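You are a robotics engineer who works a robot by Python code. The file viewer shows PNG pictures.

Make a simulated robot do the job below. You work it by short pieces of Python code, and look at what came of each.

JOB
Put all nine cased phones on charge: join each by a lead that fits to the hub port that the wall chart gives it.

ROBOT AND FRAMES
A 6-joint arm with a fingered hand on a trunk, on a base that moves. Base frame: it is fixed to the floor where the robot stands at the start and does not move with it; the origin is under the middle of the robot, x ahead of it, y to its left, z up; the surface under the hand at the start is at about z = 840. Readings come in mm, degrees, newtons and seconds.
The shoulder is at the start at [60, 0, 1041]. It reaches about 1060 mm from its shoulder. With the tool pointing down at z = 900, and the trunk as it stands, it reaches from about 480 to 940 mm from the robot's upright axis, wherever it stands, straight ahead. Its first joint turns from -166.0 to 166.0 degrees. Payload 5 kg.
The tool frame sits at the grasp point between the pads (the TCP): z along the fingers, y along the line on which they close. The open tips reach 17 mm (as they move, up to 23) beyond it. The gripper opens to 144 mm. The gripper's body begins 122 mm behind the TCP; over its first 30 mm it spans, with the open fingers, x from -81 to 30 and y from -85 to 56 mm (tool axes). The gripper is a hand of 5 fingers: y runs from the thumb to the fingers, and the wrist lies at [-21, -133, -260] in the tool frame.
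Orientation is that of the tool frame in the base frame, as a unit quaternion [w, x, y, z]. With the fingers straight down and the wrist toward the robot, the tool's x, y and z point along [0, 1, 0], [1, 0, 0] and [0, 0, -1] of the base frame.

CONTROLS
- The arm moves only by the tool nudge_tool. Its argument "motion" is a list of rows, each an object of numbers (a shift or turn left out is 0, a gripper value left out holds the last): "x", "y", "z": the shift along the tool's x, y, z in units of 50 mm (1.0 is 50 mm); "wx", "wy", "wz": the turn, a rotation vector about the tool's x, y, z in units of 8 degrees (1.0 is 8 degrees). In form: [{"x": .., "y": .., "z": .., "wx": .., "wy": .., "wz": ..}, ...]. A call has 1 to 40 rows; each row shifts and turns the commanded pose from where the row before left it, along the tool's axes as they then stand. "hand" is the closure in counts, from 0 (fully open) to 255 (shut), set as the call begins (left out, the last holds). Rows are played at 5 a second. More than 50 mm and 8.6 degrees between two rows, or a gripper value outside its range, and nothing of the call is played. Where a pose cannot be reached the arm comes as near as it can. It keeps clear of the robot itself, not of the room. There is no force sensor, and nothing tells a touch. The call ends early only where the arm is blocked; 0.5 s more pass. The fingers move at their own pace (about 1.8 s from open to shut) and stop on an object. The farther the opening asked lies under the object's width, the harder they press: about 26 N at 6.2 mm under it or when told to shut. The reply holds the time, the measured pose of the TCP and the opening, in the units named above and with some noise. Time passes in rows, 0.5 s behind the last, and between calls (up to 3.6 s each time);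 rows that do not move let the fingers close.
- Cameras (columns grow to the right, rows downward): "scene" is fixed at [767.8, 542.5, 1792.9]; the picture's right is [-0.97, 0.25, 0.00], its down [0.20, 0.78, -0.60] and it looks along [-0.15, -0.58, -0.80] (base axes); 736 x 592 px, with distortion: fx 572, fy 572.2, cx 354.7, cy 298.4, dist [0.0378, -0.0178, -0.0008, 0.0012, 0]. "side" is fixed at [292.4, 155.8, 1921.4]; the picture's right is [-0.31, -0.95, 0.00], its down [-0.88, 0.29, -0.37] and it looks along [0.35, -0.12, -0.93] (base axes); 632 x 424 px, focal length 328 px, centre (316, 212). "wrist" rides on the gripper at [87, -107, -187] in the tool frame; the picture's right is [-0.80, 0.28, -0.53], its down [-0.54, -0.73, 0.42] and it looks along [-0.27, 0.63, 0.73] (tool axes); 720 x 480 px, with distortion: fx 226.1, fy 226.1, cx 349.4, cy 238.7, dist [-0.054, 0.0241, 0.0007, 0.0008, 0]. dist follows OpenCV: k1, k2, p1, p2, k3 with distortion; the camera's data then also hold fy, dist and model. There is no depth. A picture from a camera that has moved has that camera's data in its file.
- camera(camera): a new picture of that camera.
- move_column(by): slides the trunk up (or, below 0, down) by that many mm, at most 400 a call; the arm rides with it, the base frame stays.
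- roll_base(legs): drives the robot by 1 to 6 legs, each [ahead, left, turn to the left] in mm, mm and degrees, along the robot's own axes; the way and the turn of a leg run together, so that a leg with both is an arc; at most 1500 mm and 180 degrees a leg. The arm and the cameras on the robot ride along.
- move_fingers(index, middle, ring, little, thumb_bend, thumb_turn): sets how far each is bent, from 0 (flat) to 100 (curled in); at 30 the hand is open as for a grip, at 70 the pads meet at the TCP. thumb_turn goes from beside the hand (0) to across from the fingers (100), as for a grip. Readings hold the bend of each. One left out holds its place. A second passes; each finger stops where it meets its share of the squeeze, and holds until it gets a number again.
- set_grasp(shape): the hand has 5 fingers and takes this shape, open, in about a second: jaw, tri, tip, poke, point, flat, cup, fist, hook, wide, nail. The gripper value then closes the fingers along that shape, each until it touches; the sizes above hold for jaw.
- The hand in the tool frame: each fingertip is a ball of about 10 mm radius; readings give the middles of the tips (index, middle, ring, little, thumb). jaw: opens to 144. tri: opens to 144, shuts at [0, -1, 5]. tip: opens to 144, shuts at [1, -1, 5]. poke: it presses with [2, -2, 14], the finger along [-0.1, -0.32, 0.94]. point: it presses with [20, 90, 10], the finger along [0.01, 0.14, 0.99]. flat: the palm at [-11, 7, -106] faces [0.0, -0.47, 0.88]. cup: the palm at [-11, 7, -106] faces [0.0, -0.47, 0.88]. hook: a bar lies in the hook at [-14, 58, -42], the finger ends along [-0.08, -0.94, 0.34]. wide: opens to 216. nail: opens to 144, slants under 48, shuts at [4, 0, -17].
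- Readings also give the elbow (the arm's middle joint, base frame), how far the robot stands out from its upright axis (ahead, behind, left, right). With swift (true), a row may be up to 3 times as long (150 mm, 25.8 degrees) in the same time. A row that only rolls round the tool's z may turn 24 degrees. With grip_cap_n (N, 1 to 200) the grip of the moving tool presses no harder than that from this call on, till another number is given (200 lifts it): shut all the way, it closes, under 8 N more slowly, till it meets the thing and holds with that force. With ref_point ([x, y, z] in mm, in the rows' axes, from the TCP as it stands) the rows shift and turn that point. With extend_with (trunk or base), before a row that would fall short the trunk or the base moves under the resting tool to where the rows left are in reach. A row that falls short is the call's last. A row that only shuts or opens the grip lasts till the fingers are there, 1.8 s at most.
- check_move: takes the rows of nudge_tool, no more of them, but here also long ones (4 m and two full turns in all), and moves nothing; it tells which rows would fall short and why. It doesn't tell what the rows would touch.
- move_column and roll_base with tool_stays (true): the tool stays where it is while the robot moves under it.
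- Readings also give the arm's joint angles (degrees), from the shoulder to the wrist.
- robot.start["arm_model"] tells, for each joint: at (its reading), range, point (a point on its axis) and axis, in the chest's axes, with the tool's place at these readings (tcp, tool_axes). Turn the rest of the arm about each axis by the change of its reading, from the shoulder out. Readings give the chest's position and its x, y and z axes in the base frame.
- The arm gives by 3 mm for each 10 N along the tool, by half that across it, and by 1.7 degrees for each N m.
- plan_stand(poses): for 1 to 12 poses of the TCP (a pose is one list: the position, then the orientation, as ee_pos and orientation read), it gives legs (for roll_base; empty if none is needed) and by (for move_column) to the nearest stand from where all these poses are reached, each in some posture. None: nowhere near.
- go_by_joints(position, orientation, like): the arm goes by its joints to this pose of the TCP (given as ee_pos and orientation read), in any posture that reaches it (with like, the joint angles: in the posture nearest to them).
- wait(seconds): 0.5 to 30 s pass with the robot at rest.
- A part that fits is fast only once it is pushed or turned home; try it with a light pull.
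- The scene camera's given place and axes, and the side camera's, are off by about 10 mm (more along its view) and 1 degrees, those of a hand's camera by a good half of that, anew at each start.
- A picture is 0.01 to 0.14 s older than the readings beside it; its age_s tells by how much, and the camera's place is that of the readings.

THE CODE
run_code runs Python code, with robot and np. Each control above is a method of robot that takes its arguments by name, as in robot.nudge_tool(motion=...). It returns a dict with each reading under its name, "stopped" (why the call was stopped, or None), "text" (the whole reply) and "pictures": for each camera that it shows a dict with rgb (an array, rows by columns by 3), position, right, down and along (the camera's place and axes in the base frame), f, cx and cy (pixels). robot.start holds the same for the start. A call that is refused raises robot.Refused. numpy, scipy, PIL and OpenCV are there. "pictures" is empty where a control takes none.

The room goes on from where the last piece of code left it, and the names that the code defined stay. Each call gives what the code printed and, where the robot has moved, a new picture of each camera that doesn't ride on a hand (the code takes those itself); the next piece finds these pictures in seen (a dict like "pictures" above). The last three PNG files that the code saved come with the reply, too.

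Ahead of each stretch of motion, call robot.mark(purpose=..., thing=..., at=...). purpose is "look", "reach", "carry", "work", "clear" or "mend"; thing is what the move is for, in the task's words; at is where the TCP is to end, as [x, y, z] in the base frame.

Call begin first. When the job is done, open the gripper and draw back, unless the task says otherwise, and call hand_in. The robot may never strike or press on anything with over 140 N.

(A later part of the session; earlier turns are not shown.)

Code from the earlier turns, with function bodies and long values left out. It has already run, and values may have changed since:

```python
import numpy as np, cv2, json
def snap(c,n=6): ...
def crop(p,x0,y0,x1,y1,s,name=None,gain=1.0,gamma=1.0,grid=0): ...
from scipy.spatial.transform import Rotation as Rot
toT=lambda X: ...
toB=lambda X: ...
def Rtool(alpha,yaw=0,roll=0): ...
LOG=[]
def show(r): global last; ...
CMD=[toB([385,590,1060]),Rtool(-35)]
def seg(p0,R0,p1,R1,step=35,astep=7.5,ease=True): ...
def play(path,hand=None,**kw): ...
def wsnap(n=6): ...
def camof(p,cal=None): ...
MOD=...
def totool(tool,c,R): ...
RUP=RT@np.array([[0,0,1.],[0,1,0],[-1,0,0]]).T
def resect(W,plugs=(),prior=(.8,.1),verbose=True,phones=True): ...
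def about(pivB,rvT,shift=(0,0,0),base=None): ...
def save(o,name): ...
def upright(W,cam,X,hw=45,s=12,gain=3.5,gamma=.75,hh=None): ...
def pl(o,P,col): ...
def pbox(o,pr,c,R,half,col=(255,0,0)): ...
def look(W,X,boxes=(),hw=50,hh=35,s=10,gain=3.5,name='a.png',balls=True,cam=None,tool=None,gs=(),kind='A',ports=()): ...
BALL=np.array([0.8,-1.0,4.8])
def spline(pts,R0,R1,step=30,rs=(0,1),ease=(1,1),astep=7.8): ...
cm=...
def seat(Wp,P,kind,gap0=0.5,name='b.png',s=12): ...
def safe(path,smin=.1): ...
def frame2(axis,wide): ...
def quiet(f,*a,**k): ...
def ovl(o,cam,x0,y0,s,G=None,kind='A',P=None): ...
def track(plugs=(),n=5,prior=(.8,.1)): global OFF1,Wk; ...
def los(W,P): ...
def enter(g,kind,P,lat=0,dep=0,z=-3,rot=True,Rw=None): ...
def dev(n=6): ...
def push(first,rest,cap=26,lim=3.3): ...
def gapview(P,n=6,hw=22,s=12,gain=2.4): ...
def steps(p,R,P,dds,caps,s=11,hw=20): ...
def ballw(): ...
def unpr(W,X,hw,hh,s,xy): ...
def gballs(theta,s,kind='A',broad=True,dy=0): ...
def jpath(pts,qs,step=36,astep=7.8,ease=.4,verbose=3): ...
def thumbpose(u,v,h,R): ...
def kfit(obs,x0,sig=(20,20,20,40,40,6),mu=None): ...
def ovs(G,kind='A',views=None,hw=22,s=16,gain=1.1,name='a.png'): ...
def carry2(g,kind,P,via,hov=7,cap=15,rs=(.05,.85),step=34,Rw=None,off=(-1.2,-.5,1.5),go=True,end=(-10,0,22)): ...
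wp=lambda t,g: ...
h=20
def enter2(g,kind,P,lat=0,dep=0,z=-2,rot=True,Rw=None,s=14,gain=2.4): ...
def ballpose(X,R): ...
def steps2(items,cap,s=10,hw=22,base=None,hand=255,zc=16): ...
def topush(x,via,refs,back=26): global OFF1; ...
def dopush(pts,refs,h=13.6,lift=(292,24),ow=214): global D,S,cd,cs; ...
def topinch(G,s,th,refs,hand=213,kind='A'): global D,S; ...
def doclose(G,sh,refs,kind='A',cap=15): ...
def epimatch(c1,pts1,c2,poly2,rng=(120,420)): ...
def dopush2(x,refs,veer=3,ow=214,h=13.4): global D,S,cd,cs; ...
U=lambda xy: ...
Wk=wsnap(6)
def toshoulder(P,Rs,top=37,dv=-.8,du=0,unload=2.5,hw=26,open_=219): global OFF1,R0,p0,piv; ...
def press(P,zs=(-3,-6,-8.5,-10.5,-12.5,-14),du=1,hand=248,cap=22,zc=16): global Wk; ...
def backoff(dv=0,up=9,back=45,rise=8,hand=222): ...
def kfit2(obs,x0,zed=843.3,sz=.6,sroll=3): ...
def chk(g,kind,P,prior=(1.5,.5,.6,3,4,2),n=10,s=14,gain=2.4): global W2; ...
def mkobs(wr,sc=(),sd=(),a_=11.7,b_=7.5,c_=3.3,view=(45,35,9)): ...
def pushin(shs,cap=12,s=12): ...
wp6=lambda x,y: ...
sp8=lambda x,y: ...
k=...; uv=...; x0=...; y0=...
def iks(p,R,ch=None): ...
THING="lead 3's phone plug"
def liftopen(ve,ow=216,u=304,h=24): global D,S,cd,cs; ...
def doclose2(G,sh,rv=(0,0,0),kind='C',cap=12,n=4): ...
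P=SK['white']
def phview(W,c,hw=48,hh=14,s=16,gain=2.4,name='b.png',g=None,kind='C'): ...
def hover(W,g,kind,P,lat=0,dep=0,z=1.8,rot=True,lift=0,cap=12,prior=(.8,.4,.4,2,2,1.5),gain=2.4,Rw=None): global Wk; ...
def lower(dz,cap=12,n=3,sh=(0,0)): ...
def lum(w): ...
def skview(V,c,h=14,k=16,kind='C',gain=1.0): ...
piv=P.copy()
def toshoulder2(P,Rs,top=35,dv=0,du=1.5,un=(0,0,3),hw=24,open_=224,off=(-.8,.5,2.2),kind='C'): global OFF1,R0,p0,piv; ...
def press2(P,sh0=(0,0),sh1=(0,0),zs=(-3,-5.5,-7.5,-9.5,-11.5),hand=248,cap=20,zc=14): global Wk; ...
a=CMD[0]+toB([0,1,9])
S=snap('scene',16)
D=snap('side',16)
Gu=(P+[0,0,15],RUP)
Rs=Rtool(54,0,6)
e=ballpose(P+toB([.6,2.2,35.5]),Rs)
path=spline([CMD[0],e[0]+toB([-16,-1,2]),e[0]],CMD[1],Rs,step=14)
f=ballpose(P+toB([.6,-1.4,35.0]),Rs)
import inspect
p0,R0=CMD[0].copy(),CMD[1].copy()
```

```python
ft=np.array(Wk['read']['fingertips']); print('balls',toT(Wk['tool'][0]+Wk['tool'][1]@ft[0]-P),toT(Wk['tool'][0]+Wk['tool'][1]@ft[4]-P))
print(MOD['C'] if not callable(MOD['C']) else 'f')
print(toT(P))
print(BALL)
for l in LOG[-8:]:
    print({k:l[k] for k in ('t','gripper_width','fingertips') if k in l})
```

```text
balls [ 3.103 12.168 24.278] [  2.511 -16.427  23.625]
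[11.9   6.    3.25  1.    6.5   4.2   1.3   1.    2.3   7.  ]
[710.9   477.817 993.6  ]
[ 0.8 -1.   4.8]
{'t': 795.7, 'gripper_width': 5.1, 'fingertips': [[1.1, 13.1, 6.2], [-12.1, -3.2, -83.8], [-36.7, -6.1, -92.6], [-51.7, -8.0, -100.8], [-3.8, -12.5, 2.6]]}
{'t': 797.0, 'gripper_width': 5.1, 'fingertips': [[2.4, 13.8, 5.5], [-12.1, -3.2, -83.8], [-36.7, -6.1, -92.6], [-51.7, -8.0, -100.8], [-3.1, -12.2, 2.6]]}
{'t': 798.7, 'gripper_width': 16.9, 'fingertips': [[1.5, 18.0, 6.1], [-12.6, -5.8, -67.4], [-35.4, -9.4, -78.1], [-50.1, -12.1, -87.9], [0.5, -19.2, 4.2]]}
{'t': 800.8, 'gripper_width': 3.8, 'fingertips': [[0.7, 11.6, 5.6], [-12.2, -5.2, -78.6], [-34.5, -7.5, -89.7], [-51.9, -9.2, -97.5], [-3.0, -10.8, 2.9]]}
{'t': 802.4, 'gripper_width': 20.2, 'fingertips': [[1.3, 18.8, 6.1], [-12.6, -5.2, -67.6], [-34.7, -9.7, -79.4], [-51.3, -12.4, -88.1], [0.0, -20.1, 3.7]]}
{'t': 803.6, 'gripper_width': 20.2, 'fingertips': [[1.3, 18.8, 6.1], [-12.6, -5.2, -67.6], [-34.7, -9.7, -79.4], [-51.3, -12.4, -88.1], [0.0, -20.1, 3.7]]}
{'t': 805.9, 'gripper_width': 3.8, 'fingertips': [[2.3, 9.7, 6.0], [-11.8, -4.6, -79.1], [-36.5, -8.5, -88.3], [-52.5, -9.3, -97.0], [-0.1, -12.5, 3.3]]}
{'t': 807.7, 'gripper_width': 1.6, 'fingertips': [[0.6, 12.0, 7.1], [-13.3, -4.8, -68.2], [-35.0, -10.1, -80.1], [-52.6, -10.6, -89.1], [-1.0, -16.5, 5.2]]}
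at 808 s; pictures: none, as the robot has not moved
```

```python
Wk=wsnap(16); resect(Wk)
im1=look(Wk,P+[0,0,18],hw=30,hh=32,s=11,gain=2.8,tool=Wk['tool'],cam=Wk['camr'],ports=[P],name='a.png',kind='C')
im=seat(Wk,P,'C',gap0=3.0); save(im,'b.png')
o,pr,sc=upright(Wk,Wk['camr'],P+[0,0,25],hw=70,hh=60,s=6,gain=3.5); save(o,'c.png')
print(toT(Wk['camr'].pos-P))
```

```text
resect n 6 6 cost 35/128 d [ 1.15   0.048  1.112  0.063 -0.026  0.104] tool [ 708.635  477.555 1021.251] -cmd [-0.552  0.706  1.897] rot [0.15  0.299 0.015]
gap 2.75 [ 0.158 -0.323 -0.255  2.502  1.553] cost 1.62
[-206.099 -115.297   51.72 ]
at 808 s; pictures: a.png, b.png, c.png
```

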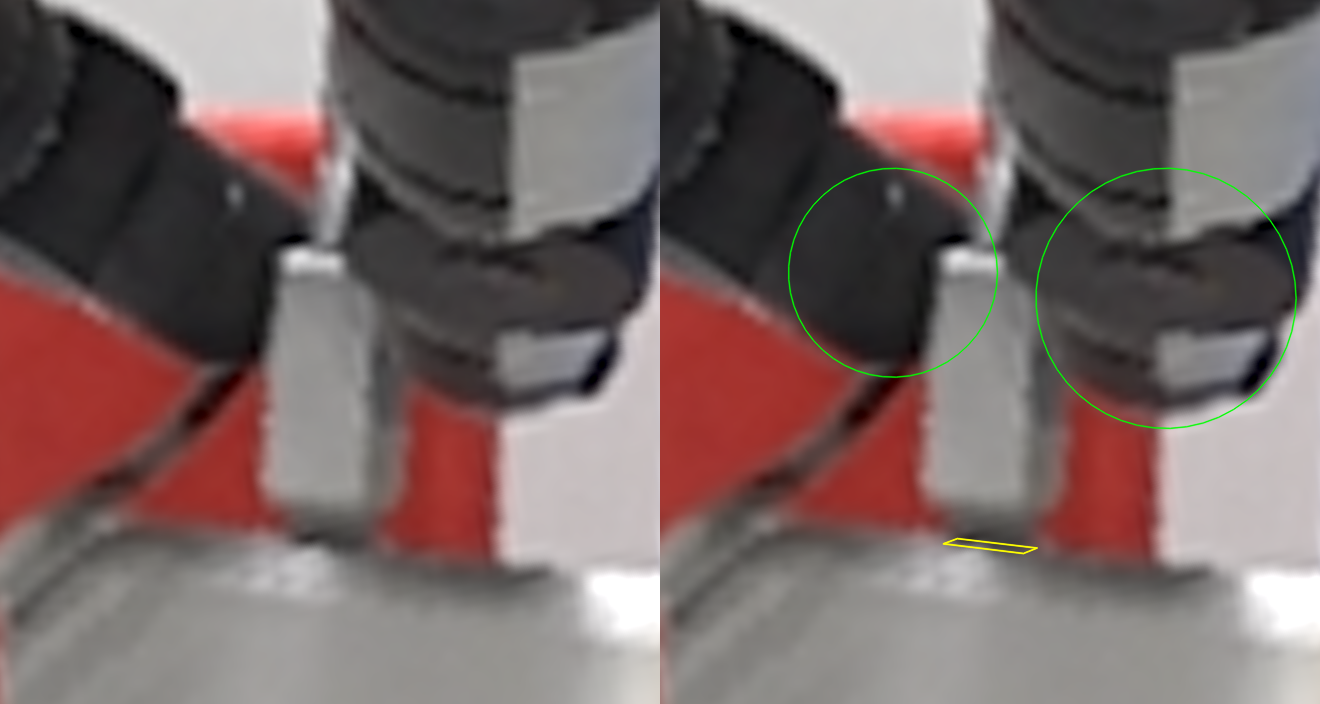

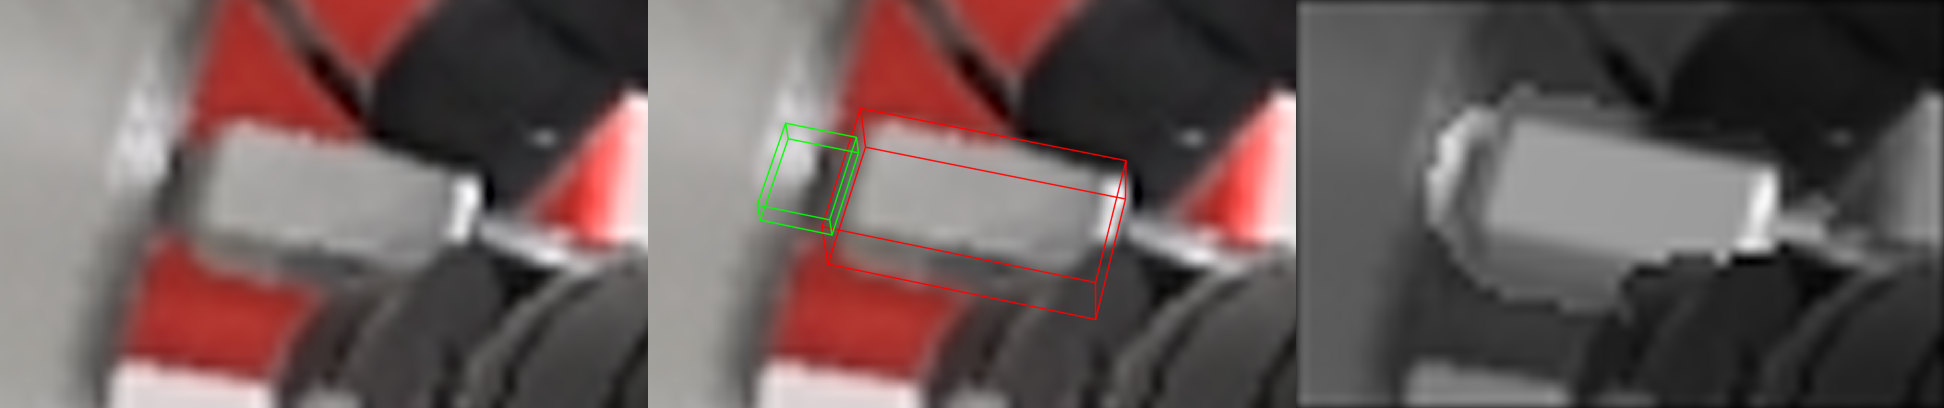

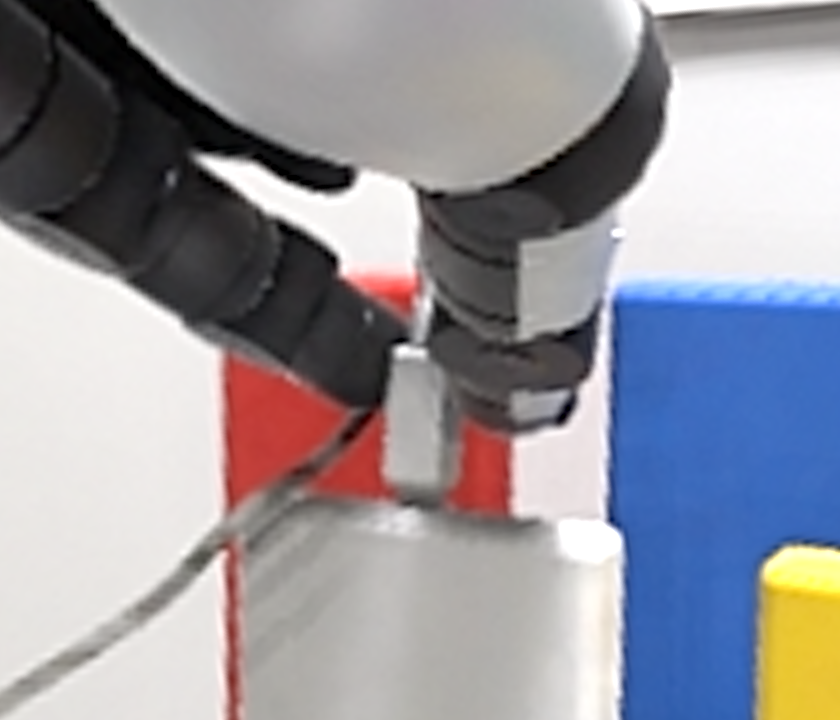

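```python
print({k:v for k,v in Wk['read'].items() if k not in ('pictures','text')})
print(len(LOG)); print(LOG[-1].keys())
for l in LOG[-70:]:
    if 'fingertips' in l:
        ft=np.array(l['fingertips']); lag=toT(np.array(l['ee_pos'])-l['cmd'][0]).round(1) if 'cmd' in l else None
        print(l['t'],'w',l['gripper_width'],ft[0],ft[4],'mid',ft[1][2],'sep %.1f'%np.linalg.norm(ft[0]-ft[4]),'T',toT(l['ee_pos']).round(1),'lag',lag)
```

```text
'shape', 'bend', 'fingertips', 'joint angles', 'elbow', "joints allow a turn about the tool's z of", 'trunk travel left (down, up)', 'robot x, y, heading', 'stands out', 'chest position', 'chest axes', 'cmd'])
694.7 w 2.3 [ 1.8 12.9  5.9] [  0.2 -13.9   5.1] mid -67.2 sep 26.9 T [377.8 293.7 865.9] lag [ 0.7  0.8 -0.1]
697.4 w 5.7 [ 1.8 12.9  5.9] [  0.2 -14.5   3.3] mid -67.2 sep 27.6 T [298.3 295.6 856.9] lag [-1.1  0.6  0.6]
698.4 w 23.4 [ 1.4 20.9  6. ] [ -0.7 -22.6   4.7] mid -67.4 sep 43.6 T [306.3 295.9 871.3] lag [0.1 1.3 1.7]
699.9 w 23.7 [-0.3 21.   6.1] [ -0.7 -22.6   4.7] mid -67.4 sep 43.6 T [298.8 291.5 844.2] lag [ 0.  -0.7  0.5]
701.2 w 12.5 [ 1.2 15.6  4.9] [  1.  -17.3   3.5] mid -75.7 sep 32.9 T [298.8 293.9 844.8] lag [0.  1.  1.1]
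705.7 w 11.9 [ 0.8 16.7  5.5] [  1.2 -17.1   3.7] mid -82.5 sep 33.9 T [630.9 289.7 902.8] lag [ 0.3 -1.1 -1.1]
707.7 w 11.8 [ 0.8 16.7  5.5] [  1.2 -17.1   3.7] mid -82.5 sep 33.9 T [628.9 290.7 896. ] lag [-0.4 -0.5 -0. ]
708.4 w 14.1 [ 0.9 16.3  4.3] [ -0.1 -16.9   3.8] mid -82.5 sep 33.2 T [631.8 291.5 895.2] lag [2.5 0.3 1.4]
708.8 w 13.3 [ 1.1 15.   4.9] [ -0.2 -15.8   3.6] mid -82.5 sep 30.9 T [631.8 291.8 894.8] lag [1.9 0.2 2.6]
709.6 w 14.6 [ 1.3 15.7  5.6] [  0.2 -16.5   3.6] mid -82.5 sep 32.3 T [630.7 290.2 898.1] lag [ 1.1 -1.2  0.5]
710.2 w 14.8 [ 1.3 15.7  5.6] [  0.2 -16.5   3.6] mid -82.5 sep 32.3 T [631.4 291.2 897.5] lag [ 1.1 -0.4  0.5]
710.9 w 14.8 [ 1.3 15.7  5.6] [ -0.3 -17.4   4.1] mid -82.5 sep 33.2 T [631.3 291.8 895.2] lag [1.  0.1 1.2]
711.9 w 13.5 [ 1.3 15.7  5.6] [  0.5 -17.2   4.4] mid -82.5 sep 32.9 T [632.4 289.5 899.6] lag [ 1.6 -1.1  0.6]
713.6 w 13.1 [ 1.3 15.7  5.6] [ -0.2 -16.8   4.1] mid -82.5 sep 32.6 T [630.8 292.3 894. ] lag [-0.1  0.2  0.7]
714.2 w 14.3 [ 0.5 14.8  5.2] [  0.  -15.3   4.8] mid -83.7 sep 30.1 T [631.5 292.3 891.4] lag [0.6 0.5 1.1]
714.7 w 14.2 [ 0.5 14.8  5.2] [ -0.7 -15.3   2.4] mid -83.7 sep 30.3 T [631.3 291.9 890.7] lag [0.  0.5 2.9]
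717.1 w 18.7 [ 0.7 20.8  6.3] [  0.1 -20.7   3.9] mid -71.2 sep 41.6 T [631.5 292.3 912.3] lag [ 0.9 -0.4  1.5]
720.0 w 1.7 [ 0.9 11.8  6.2] [ -2.3 -10.7   4. ] mid -70.8 sep 22.8 T [633.9 292.6 903.3] lag [ 2.4 -0.1  6.5]
721.6 w 17.1 [ 1.8 20.   5.7] [  0.6 -20.7   4.6] mid -67.5 sep 40.7 T [586.4 297.2 914.3] lag [-0.2 -1.5  0.5]
724.8 w 3.7 [ 0.5 11.5  5.7] [ -0.4 -14.4   4.5] mid -67.5 sep 25.9 T [381.3 354.1 865. ] lag [ 0.2  0.6 -0.6]
727.4 w 3.7 [ 1.2 13.2  5.8] [ -0.4 -14.4   4.5] mid -67.5 sep 27.7 T [299.2 356.1 856.4] lag [0.1 0.6 0.3]
728.4 w 20.7 [ 0.5 21.   5.8] [  0.4 -22.6   3.9] mid -66.1 sep 43.6 T [306.  355.4 869.5] lag [0.1 0.2 0.1]
729.5 w 20.8 [ 0.5 21.   5.8] [  0.4 -22.6   3.9] mid -66.1 sep 43.6 T [297.7 355.6 844.3] lag [0.9 0.9 0.1]
731.0 w 12.2 [ 0.6 14.8  4.8] [ -0.7 -16.2   3.4] mid -78.6 sep 31.1 T [298.2 355.6 844.6] lag [1.1 1.2 0. ]
735.5 w 12.3 [ 0.6 14.8  4.8] [ -0.7 -16.2   3.4] mid -82.9 sep 31.1 T [631.1 338.3 902.3] lag [0.3 0.7 0.6]
737.2 w 11.2 [ 0.6 14.8  4.8] [ -0.7 -16.2   3.4] mid -82.9 sep 31.1 T [632.2 337.1 894.9] lag [ 0.  -0.6  1.4]
737.6 w 11.2 [ 0.6 14.8  4.8] [ -0.7 -16.2   3.4] mid -82.9 sep 31.1 T [632.7 337.1 894.5] lag [ 0.5 -0.7  4.2]
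738.2 w 11.0 [ 0.6 14.8  4.8] [ -0.2 -15.4   3.9] mid -82.9 sep 30.2 T [631.6 337.1 892.6] lag [-0.5 -1.1  4.5]
738.6 w 11.0 [ 0.6 14.8  4.8] [ -0.2 -15.4   3.9] mid -82.9 sep 30.2 T [631.5 337.5 892.1] lag [-0.1 -1.1  5.6]
739.0 w 11.0 [ 0.6 14.8  4.8] [ -2.1 -16.4   4.4] mid -82.9 sep 31.3 T [630.4 337.  891.3] lag [ 0.3 -1.9  4.4]
741.3 w 18.7 [ 1.6 19.6  6. ] [ -0.1 -21.4   4.1] mid -67.6 sep 41.1 T [631.6 337.8 910.8] lag [ 0.5  0.1 -0. ]
744.2 w 0.5 [ 1.9 10.8  6.1] [ -1.7 -11.3   4. ] mid -73.5 sep 22.5 T [631.7 337.9 904. ] lag [-0.4  0.1  7.2]
745.7 w 21.2 [ 1.3 18.8  5.6] [ -0.3 -20.4   4.2] mid -67.0 sep 39.3 T [586.  344.8 914.6] lag [-1.2  1.1  0.8]
749.0 w 5.0 [ 2.4 11.7  5.8] [ -0.1 -14.1   4.5] mid -66.9 sep 26.0 T [376.7 470.  865.9] lag [0.6 1.1 0.3]
751.5 w 5.0 [ 2.4 11.7  5.8] [ -0.1 -14.1   4.5] mid -66.9 sep 26.0 T [299.5 474.4 856.6] lag [-0.2  1.6  1.1]
752.4 w 21.4 [ 1.  21.3  5.8] [  0.  -21.8   3.1] mid -66.0 sep 43.2 T [305.4 473.5 870.5] lag [-1.1  1.1  1.7]
753.8 w 21.4 [ 1.  21.3  5.8] [ -0.1 -22.5   4. ] mid -66.0 sep 43.9 T [297.4 471.9 844.8] lag [0.1 0.9 1. ]
755.7 w 14.1 [ 0.6 14.4  5.1] [ -0.3 -16.7   3.6] mid -82.3 sep 31.1 T [295.6 470.5 844.2] lag [-2.   0.1  1.1]
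760.2 w 12.2 [ 0.6 14.4  5.1] [  1.1 -17.5   4.1] mid -83.3 sep 31.9 T [629.6 382.3 901.2] lag [-1.3  0.3  0. ]
761.8 w 12.2 [ 0.6 14.4  5.1] [  1.1 -17.5   4.1] mid -83.3 sep 31.9 T [633.4 383.4 895.2] lag [0.7 1.6 1.7]
762.7 w 12.7 [ 0.6 14.4  5.1] [ -0.7 -15.8   4.3] mid -83.3 sep 30.2 T [632.5 383.9 892. ] lag [0.7 1.9 3.9]
765.2 w 20.4 [-0.4 20.2  5.8] [  0.3 -21.7   3. ] mid -69.2 sep 42.0 T [632.3 382.4 910.5] lag [ 0.5 -0.3 -0.4]
768.1 w 2.0 [ 2.  11.4  7.4] [ -1.1 -14.3   3.9] mid -73.0 sep 26.1 T [633.  383.1 904.4] lag [-0.3  0.4  7.5]
769.6 w 20.2 [ 1.2 18.7  5.2] [ -0.2 -21.3   4.1] mid -66.9 sep 40.0 T [585.1 382.1 922.3] lag [-0.2 -0.7  2.4]
772.9 w 0.2 [2.9 7.7 6.4] [ 0.  -8.8  3.5] mid -83.9 sep 17.0 T [376.  431.2 871.8] lag [-0.8  0.3  2.2]
775.7 w 0.2 [1.7 7.8 5.4] [-0.6 -7.7  3.9] mid -83.9 sep 15.7 T [293.1 442.  855.5] lag [-0.8  0.5  2.2]
776.8 w 20.4 [ 0.6 20.5  5.6] [  0.3 -22.7   3.9] mid -67.8 sep 43.2 T [304.6 440.9 869.8] lag [-2.3 -1.8  2.2]
778.1 w 19.1 [ 1.8 20.8  5.9] [ -0.7 -21.6   3.6] mid -67.8 sep 42.5 T [292.7 436.4 842.7] lag [ 0.  -0.8  1.9]
779.3 w 8.1 [ 2.5 13.4  5.9] [ -0.3 -15.    4.8] mid -74.1 sep 28.6 T [290.6 436.9 842. ] lag [-1.3 -1.2  2.3]
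783.9 w 5.7 [ 1.1 13.1  6.5] [ -0.3 -15.    4.8] mid -83.8 sep 28.2 T [ 706.8  477.5 1024.5] lag [-0.2  0.1  0.9]
785.4 w 5.7 [ 1.1 13.1  6.5] [ -0.3 -15.    4.8] mid -83.8 sep 28.2 T [ 707.2  478.3 1016. ] lag [-0.   0.9  2.2]
786.2 w 5.7 [ 1.1 13.1  6.5] [ -0.3 -15.    4.8] mid -83.8 sep 28.2 T [ 708.1  478.5 1018.4] lag [-0.5  1.5  0.7]
787.0 w 5.7 [ 1.1 13.1  6.5] [ -0.3 -15.    4.8] mid -83.8 sep 28.2 T [ 708.5  477.3 1015.4] lag [-0.1  0.3  2.4]
787.8 w 5.7 [ 1.1 13.1  6.5] [ -0.3 -15.    4.8] mid -83.8 sep 28.2 T [ 709.1  478.1 1020.2] lag [-0.3  0.4  2.9]
788.8 w 5.7 [ 1.1 13.1  6.5] [ -0.3 -15.    4.8] mid -83.8 sep 28.2 T [ 708.3  477.9 1015.5] lag [-1.1 -0.2  3.4]
789.7 w 6.3 [ 1.8 12.1  5.9] [ -1.5 -15.5   4.4] mid -83.8 sep 27.8 T [ 709.8  480.  1013.7] lag [-0.9  0.7  3.8]
790.2 w 6.4 [ 1.8 12.1  5.9] [ -1.  -15.3   4.4] mid -83.8 sep 27.6 T [ 711.   480.8 1014.5] lag [0.3 1.5 1.4]
791.0 w 6.8 [ 1.8 12.1  5.9] [ -1.  -15.3   4.4] mid -83.8 sep 27.6 T [ 710.   480.8 1020.4] lag [-0.7  1.5  2.3]
791.7 w 6.8 [ 1.8 12.1  5.9] [ -1.  -15.3   4.4] mid -83.8 sep 27.6 T [ 709.1  479.6 1019.1] lag [-0.2  1.3  2.8]
792.7 w 6.8 [ 1.8 12.1  5.9] [ -1.  -15.3   4.4] mid -83.8 sep 27.6 T [ 710.   479.1 1014.4] lag [0.5 0.8 3.3]
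793.6 w 6.8 [ 1.8 12.1  5.9] [ -2.4 -15.5   3.7] mid -83.8 sep 28.0 T [ 709.   478.6 1013. ] lag [0.1 1.  4.7]
794.5 w 6.8 [ 2.2 12.7  6. ] [ -1.9 -13.1   3.8] mid -83.8 sep 26.2 T [ 707.9  479.4 1012.4] lag [-1.   2.6  6.7]
795.7 w 5.1 [ 1.1 13.1  6.2] [ -3.8 -12.5   2.6] mid -83.8 sep 26.3 T [ 709.9  478.9 1010.7] lag [0.8 1.2 7.6]
797.0 w 5.1 [ 2.4 13.8  5.5] [ -3.1 -12.2   2.6] mid -83.8 sep 26.7 T [ 709.1  478.2 1010.4] lag [0.8 2.6 4.7]
798.7 w 16.9 [ 1.5 18.   6.1] [  0.5 -19.2   4.2] mid -67.4 sep 37.3 T [ 708.8  479.  1032.3] lag [-0.8  0.8  1.9]
800.8 w 3.8 [ 0.7 11.6  5.6] [ -3.  -10.8   2.9] mid -78.6 sep 22.9 T [ 710.7  480.2 1028.5] lag [0.8 1.3 9.6]
802.4 w 20.2 [ 1.3 18.8  6.1] [  0.  -20.1   3.7] mid -67.6 sep 39.0 T [ 668.4  471.4 1037.9] lag [ 0.5 -0.5  2. ]
803.6 w 20.2 [ 1.3 18.8  6.1] [  0.  -20.1   3.7] mid -67.6 sep 39.0 T [ 708.1  480.3 1032.5] lag [-0.8 -0.2  2.1]
805.9 w 3.8 [2.3 9.7 6. ] [ -0.1 -12.5   3.3] mid -79.1 sep 22.5 T [ 708.3  477.6 1032.6] lag [-0.6  0.8  2.7]
807.7 w 1.6 [ 0.6 12.   7.1] [ -1.  -16.5   5.2] mid -68.2 sep 28.6 T [ 710.2  477.9 1021. ] lag [1.  1.1 1.6]
at 808 s; pictures: none, as the robot has not moved
```

```python
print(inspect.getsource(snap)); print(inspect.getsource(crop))
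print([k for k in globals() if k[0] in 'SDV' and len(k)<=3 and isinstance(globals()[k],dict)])
V=snap('scene',12)
ims=[skview(V,c,h=10,k=16,gain=1.3) for c in ['red','blue','green','purple','black','orange']]
save(np.hstack(ims),'a.png')
ims=[skview(S,c,h=10,k=16,gain=1.3) for c in ['white','yellow','pink','orange','red','blue']]
save(np.hstack(ims),'b.png')
```

```text
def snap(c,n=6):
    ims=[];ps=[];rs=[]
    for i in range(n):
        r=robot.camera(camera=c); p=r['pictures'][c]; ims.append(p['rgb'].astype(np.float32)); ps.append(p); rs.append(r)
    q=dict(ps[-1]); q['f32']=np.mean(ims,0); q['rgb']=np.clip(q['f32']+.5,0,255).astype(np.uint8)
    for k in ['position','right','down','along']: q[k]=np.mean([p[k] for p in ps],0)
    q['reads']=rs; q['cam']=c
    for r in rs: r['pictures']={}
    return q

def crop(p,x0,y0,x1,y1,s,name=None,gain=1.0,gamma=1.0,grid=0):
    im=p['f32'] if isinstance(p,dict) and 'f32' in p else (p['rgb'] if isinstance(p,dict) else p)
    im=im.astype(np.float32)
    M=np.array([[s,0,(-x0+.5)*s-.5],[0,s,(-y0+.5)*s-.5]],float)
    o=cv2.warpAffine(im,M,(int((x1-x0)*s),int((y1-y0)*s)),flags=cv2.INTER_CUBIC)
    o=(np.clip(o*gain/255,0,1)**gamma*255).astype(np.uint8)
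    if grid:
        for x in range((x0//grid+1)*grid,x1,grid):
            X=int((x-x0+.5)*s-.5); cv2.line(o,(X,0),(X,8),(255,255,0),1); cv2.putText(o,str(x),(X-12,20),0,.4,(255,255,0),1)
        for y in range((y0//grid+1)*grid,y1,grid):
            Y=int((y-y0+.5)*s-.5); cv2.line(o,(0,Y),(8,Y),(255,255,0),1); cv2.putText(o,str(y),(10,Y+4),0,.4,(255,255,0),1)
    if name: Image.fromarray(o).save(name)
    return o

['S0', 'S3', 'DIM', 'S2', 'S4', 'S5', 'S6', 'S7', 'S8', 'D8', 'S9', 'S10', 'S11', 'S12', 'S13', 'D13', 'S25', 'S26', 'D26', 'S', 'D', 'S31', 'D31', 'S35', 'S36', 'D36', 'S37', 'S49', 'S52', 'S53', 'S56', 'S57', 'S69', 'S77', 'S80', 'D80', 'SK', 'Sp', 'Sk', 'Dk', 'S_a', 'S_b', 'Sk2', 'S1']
at 808 s; pictures: a.png, b.png
```

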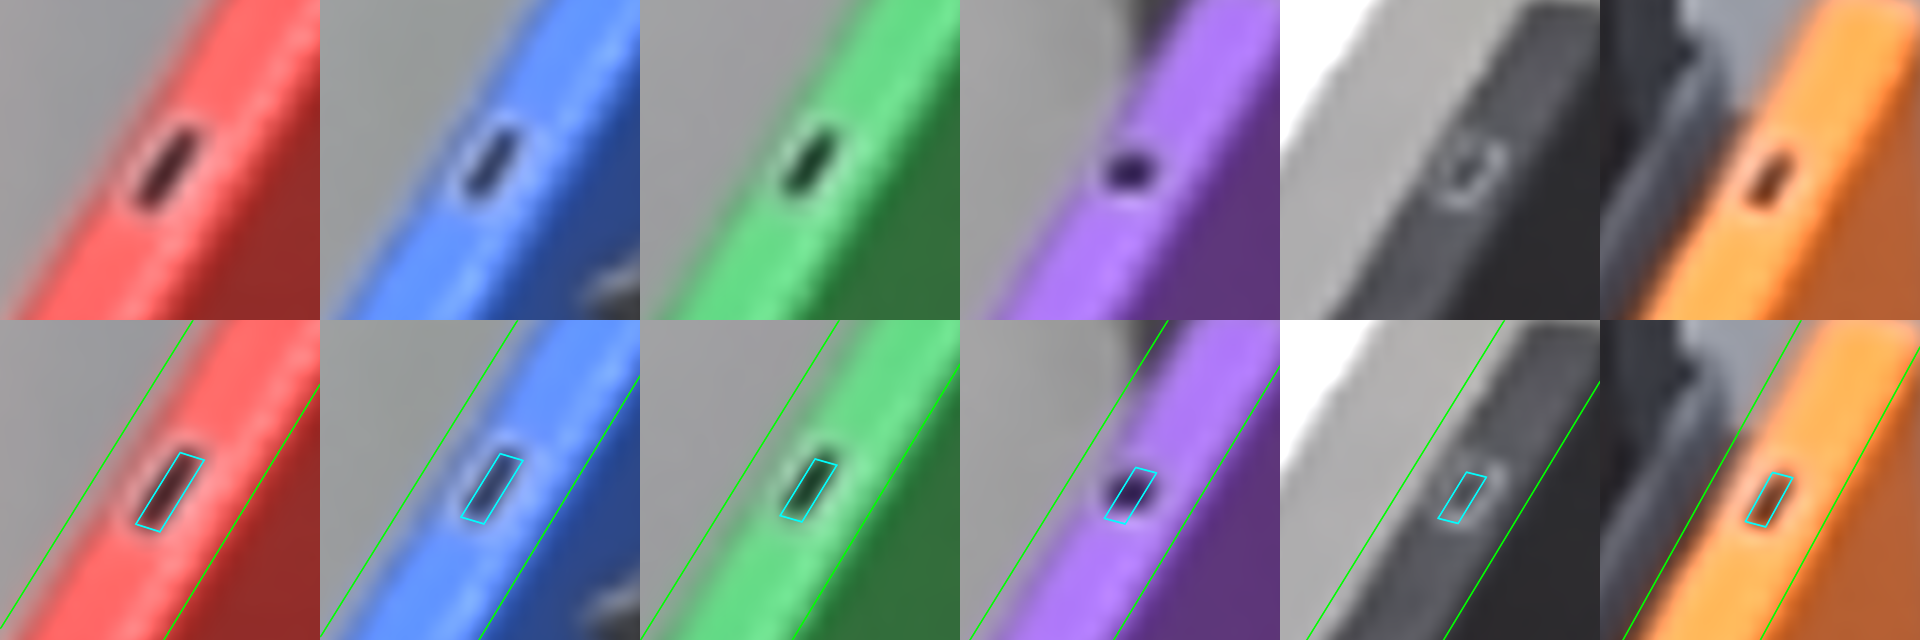

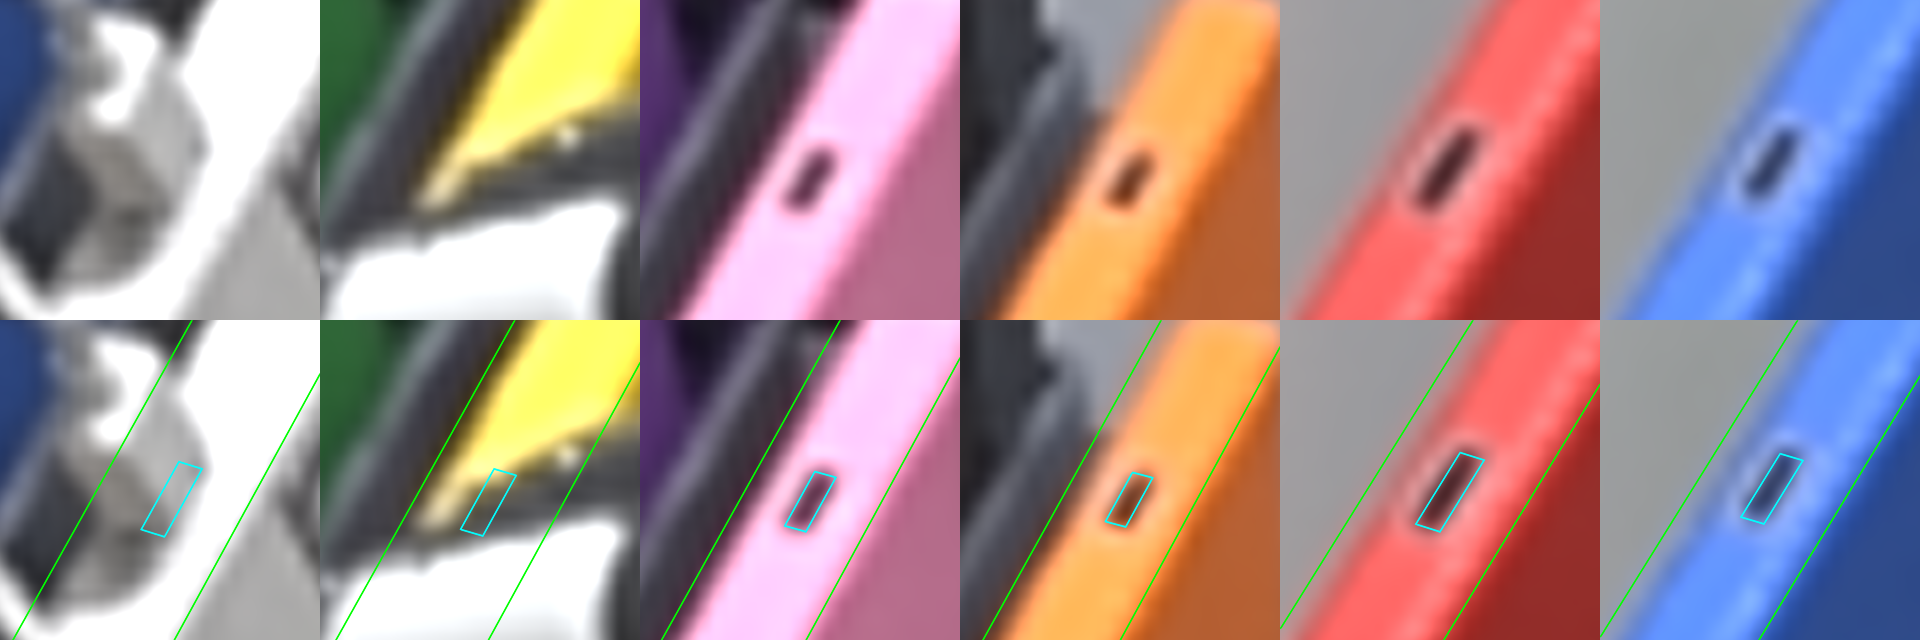

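```python
def wiggle(z0,z1,r=(1.0,1.0),c0=(0,0),c1=(0,0),n=8,turns=1,cap=20,hand=255,pre=2,roll=0,gap0=2.0,ph0=0):
    global Wk
    robot.mark(purpose='work',thing=THING,at=list(p0+toB([c1[0],c1[1],z1])))
    c0=np.array(c0,float); c1=np.array(c1,float)
    cur=toT(CMD[0]-p0); path=[(CMD[0].copy(),CMD[1].copy())]*pre
    rv=lambda z:[roll*z/z1,0,0]
    for k in (.5,1): 
        sh=cur+(np.r_[c0,z0]-cur)*k; path.append(about(piv,rv(sh[2]),sh,(p0,R0)))
    N=int(n*turns)
    for i in range(1,N+1):
        k=i/N; a=2*np.pi*i/n+ph0; e=min(1,i/1.5,(N-i)/1.5+0)
        sh=np.r_[c0+(c1-c0)*k+e*np.array([r[0]*np.sin(a),-r[1]*np.cos(a)]),z0+(z1-z0)*k]
        path.append(about(piv,rv(sh[2]),sh,(p0,R0)))
    path.append(path[-1])
    play(safe(path),hand=hand,grip_cap_n=cap)
    Wk=wsnap(10); resect(Wk)
    save(upright(Wk,Wk['camr'],P+[0,0,14],hw=24,hh=26,s=14,gain=2.8)[0],'a.png')
p0,R0=CMD[0].copy(),CMD[1].copy(); piv=P+[0,0,24]
wiggle(-3.2,-5.0,r=(1.0,1.0),c0=(0,-.3),c1=(0.2,-.5),cap=20,roll=1.5)
save(seat(Wk,P,'C',gap0=1.5),'b.png')
```

```text
   rows 13 jstep 1 smin 0.23 [ 22.  33. 103. -52. -44.  -9.] [ 23.  34. 104. -50. -41.  -9.] cam z 1040
t 810.7 T [ 710.65  478.35 1018.5 ] alpha 54.6 y [-0.002  0.991  0.135] w 0.7 stop None q [22.7, 33.4, 0.0, 103.5, -50.3, -43.7, -8.6] chest [50.4, 202.3, 1168.7]
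   n 13 cmd [ 709.387  476.303 1014.328] meas-cmd [1.263 2.048 4.172] rot [ 0.23  -0.33   0.068] tips [7.9, 10.4, 7.3] [-2.1, -11.5, 3.5]
resect n 5 5 cost 29/114 d [ 0.879 -0.305 -0.572  0.08  -0.071  0.008] tool [ 708.579  479.209 1020.02 ] -cmd [-0.808  2.906  5.692] rot [ 0.199 -0.22   0.084]
gap 2.09 [-0.101  0.22   0.587  1.035  0.548] cost 1.40
at 811 s; pictures: scene, side, a.png, b.png
```

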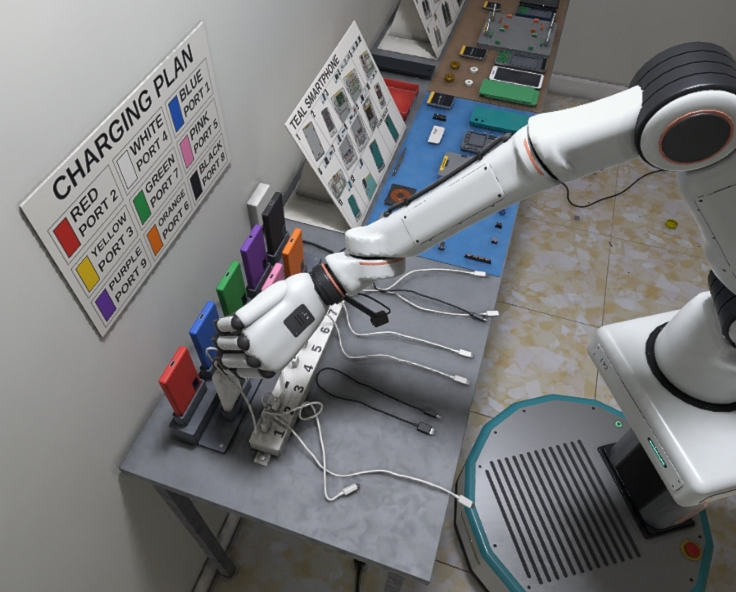

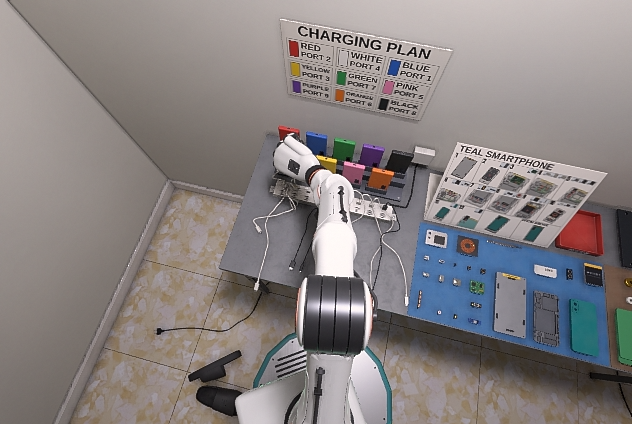

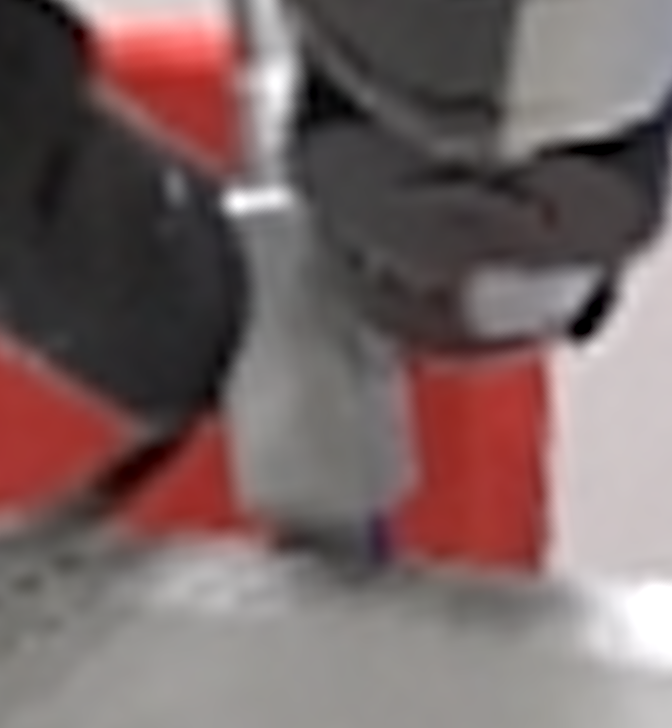

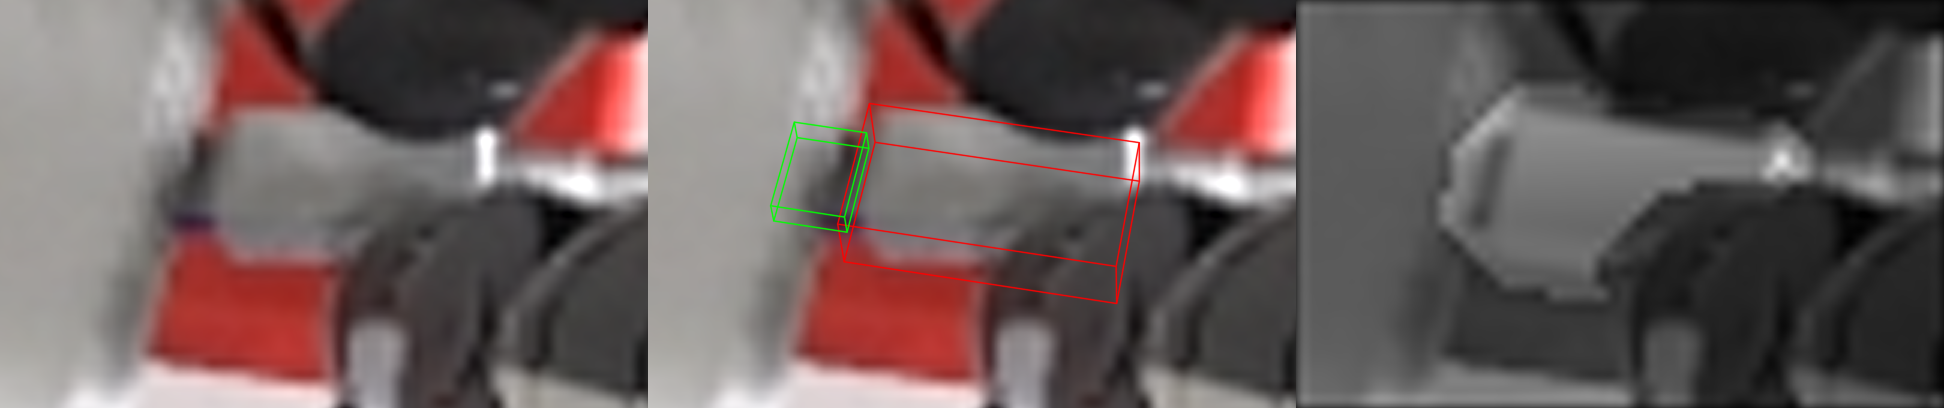

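```python
Wk=wsnap(24); resect(Wk)
o,pr,sc=upright(Wk,Wk['camr'],P+[0,0,14],hw=30,hh=26,s=18,gain=2.4); save(o,'a.png')
o,pr,sc=upright(Wk,Wk['camr'],P+[0,0,25],hw=70,hh=60,s=7,gain=3.2); save(o,'c.png')
ft=np.array(Wk['read']['fingertips']); print('balls',toT(Wk['tool'][0]+Wk['tool'][1]@ft[0]-P),toT(Wk['tool'][0]+Wk['tool'][1]@ft[4]-P))
print(Wk['read']['bend'],Wk['read']['fingertips'])
V=snap('scene',12); save(crop(V,190,320,280,440,9,gain=1.2),'b.png')
```

```text
resect n 5 5 cost 29/114 d [ 0.878 -0.319 -0.564  0.077 -0.073  0.006] tool [ 708.583  479.212 1020.014] -cmd [-0.804  2.91   5.686] rot [ 0.196 -0.221  0.081]
balls [-1.036 13.135 17.226] [ 1.772 -9.947 24.535]
[67.0, 100.0, 100.0, 100.0, 69.0, 100.0] [[7.9, 10.4, 7.3], [-11.5, -2.7, -83.9], [-36.2, -7.7, -93.1], [-53.3, -7.7, -99.8], [-2.1, -11.5, 3.5]]
at 811 s; pictures: a.png, c.png, b.png
```

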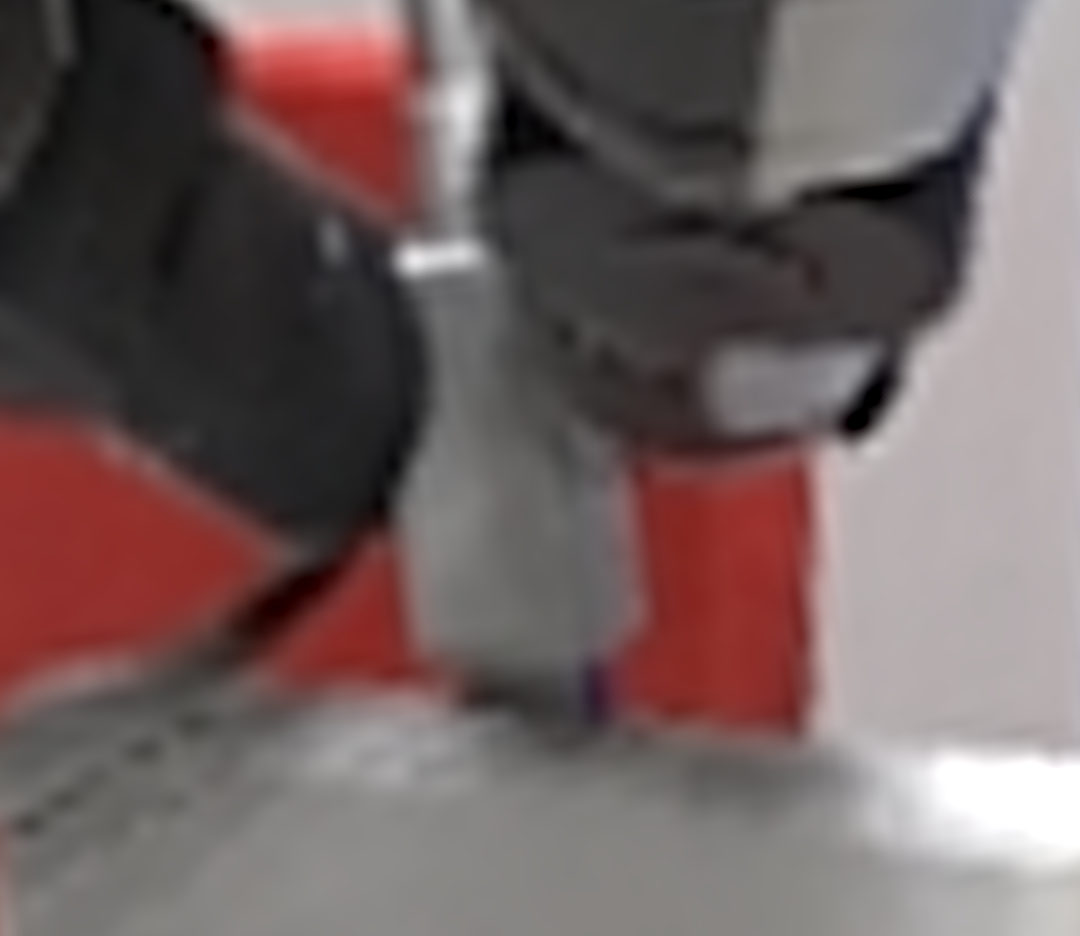

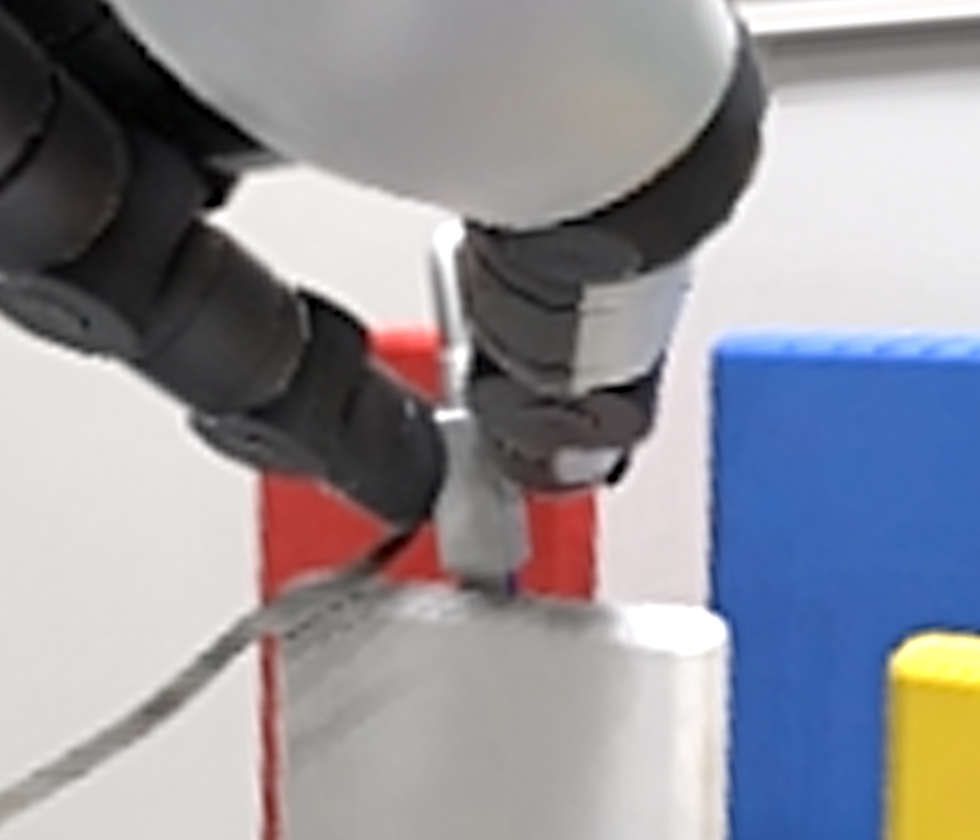

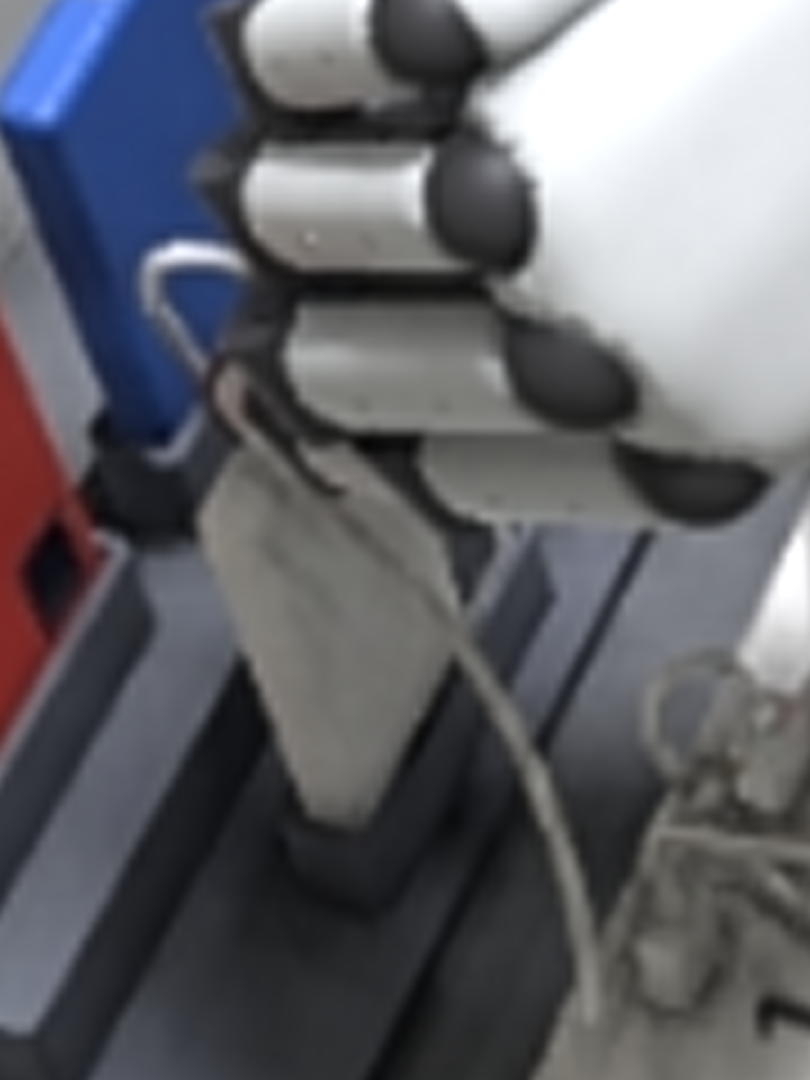

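```python
print(MOD['A'],MOD['B']); print(S['reads'][-1]['t'], toT(S['position']), toT(S['position']-P))
cm=camof(S); uv=np.ravel(cm.proj(P+[0,0,18])); h=20;k=14; x0,y0=int(uv[0])-h,int(uv[1])-h
def ovl(tu,tv,gap=2.9):
    o=crop(S,x0,y0,x0+2*h,y0+2*h,k,gain=1.0); pr=lambda Q:(cm.proj(np.atleast_2d(Q))-[x0,y0]+.5)*k-.5
    if tu is not None:
        m=MOD['C']; Q=Rot.from_rotvec(toB(np.radians([-tv,tu,0]))).as_matrix(); R=Q@RUP; tip=P+[0,0,gap-m[4]]; c=tip+R[:,0]*(m[0]+m[4])
        pbox(o,pr,c,R,m[:3],(255,0,0)); pl(o,pr(np.array([c+R[:,0]*12,c+R[:,0]*19])),(0,255,0)); cv2.putText(o,'u%d v%d'%(tu,tv),(5,15),0,.5,(255,255,0),1)
    return o
save(np.vstack([np.hstack([ovl(None,0),ovl(0,0),ovl(0,7)]),np.hstack([ovl(7,7),ovl(7,4),ovl(-5,7)])]),'a.png')
```

```text
[12.    7.95  3.5   1.    8.9   6.15  2.35  0.4   2.3   7.  ] [11.9   4.5   3.6   1.    9.    2.    2.    1.95  2.3   7.  ]
Traceback (most recent call last):
  File "code540", line 1, in <module>
    print(MOD['A'],MOD['B']); print(S['reads'][-1]['t'], toT(S['position']), toT(S['position']-P))
                                    ~~~~~~~~~~~~~~^^^^^
KeyError: 't'
at 811 s; pictures: none, as the robot has not moved
```

```python
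print(S['reads'][-1].keys()); print(S['reads'][-1]['text'][:60], toT(S['position']), toT(S['position']-P))
cm=camof(S); uv=np.ravel(cm.proj(P+[0,0,18])); h=20;k=14; x0,y0=int(uv[0])-h,int(uv[1])-h
def ovl(tu,tv,gap=2.9):
    o=crop(S,x0,y0,x0+2*h,y0+2*h,k,gain=1.0); pr=lambda Q:(cm.proj(np.atleast_2d(Q))-[x0,y0]+.5)*k-.5
    if tu is not None:
        m=MOD['C']; Q=Rot.from_rotvec(toB(np.radians([-tv,tu,0]))).as_matrix(); R=Q@RUP; tip=P+[0,0,gap-m[4]]; c=tip+R[:,0]*(m[0]+m[4])
        pbox(o,pr,c,R,m[:3],(255,0,0)); pl(o,pr(np.array([c+R[:,0]*12,c+R[:,0]*19])),(0,255,0)); cv2.putText(o,'u%d v%d'%(tu,tv),(5,15),0,.5,(255,255,0),1)
    return o
save(np.vstack([np.hstack([ovl(None,0),ovl(0,0),ovl(0,7)]),np.hstack([ovl(7,7),ovl(7,4),ovl(-5,7)])]),'a.png')
```

```text
dict_keys(['stopped', 'text', 'taken', 'pictures'])
taken [ 350.165  872.472 1792.9  ] [-360.735  394.655  799.3  ]
at 811 s; pictures: a.png
```

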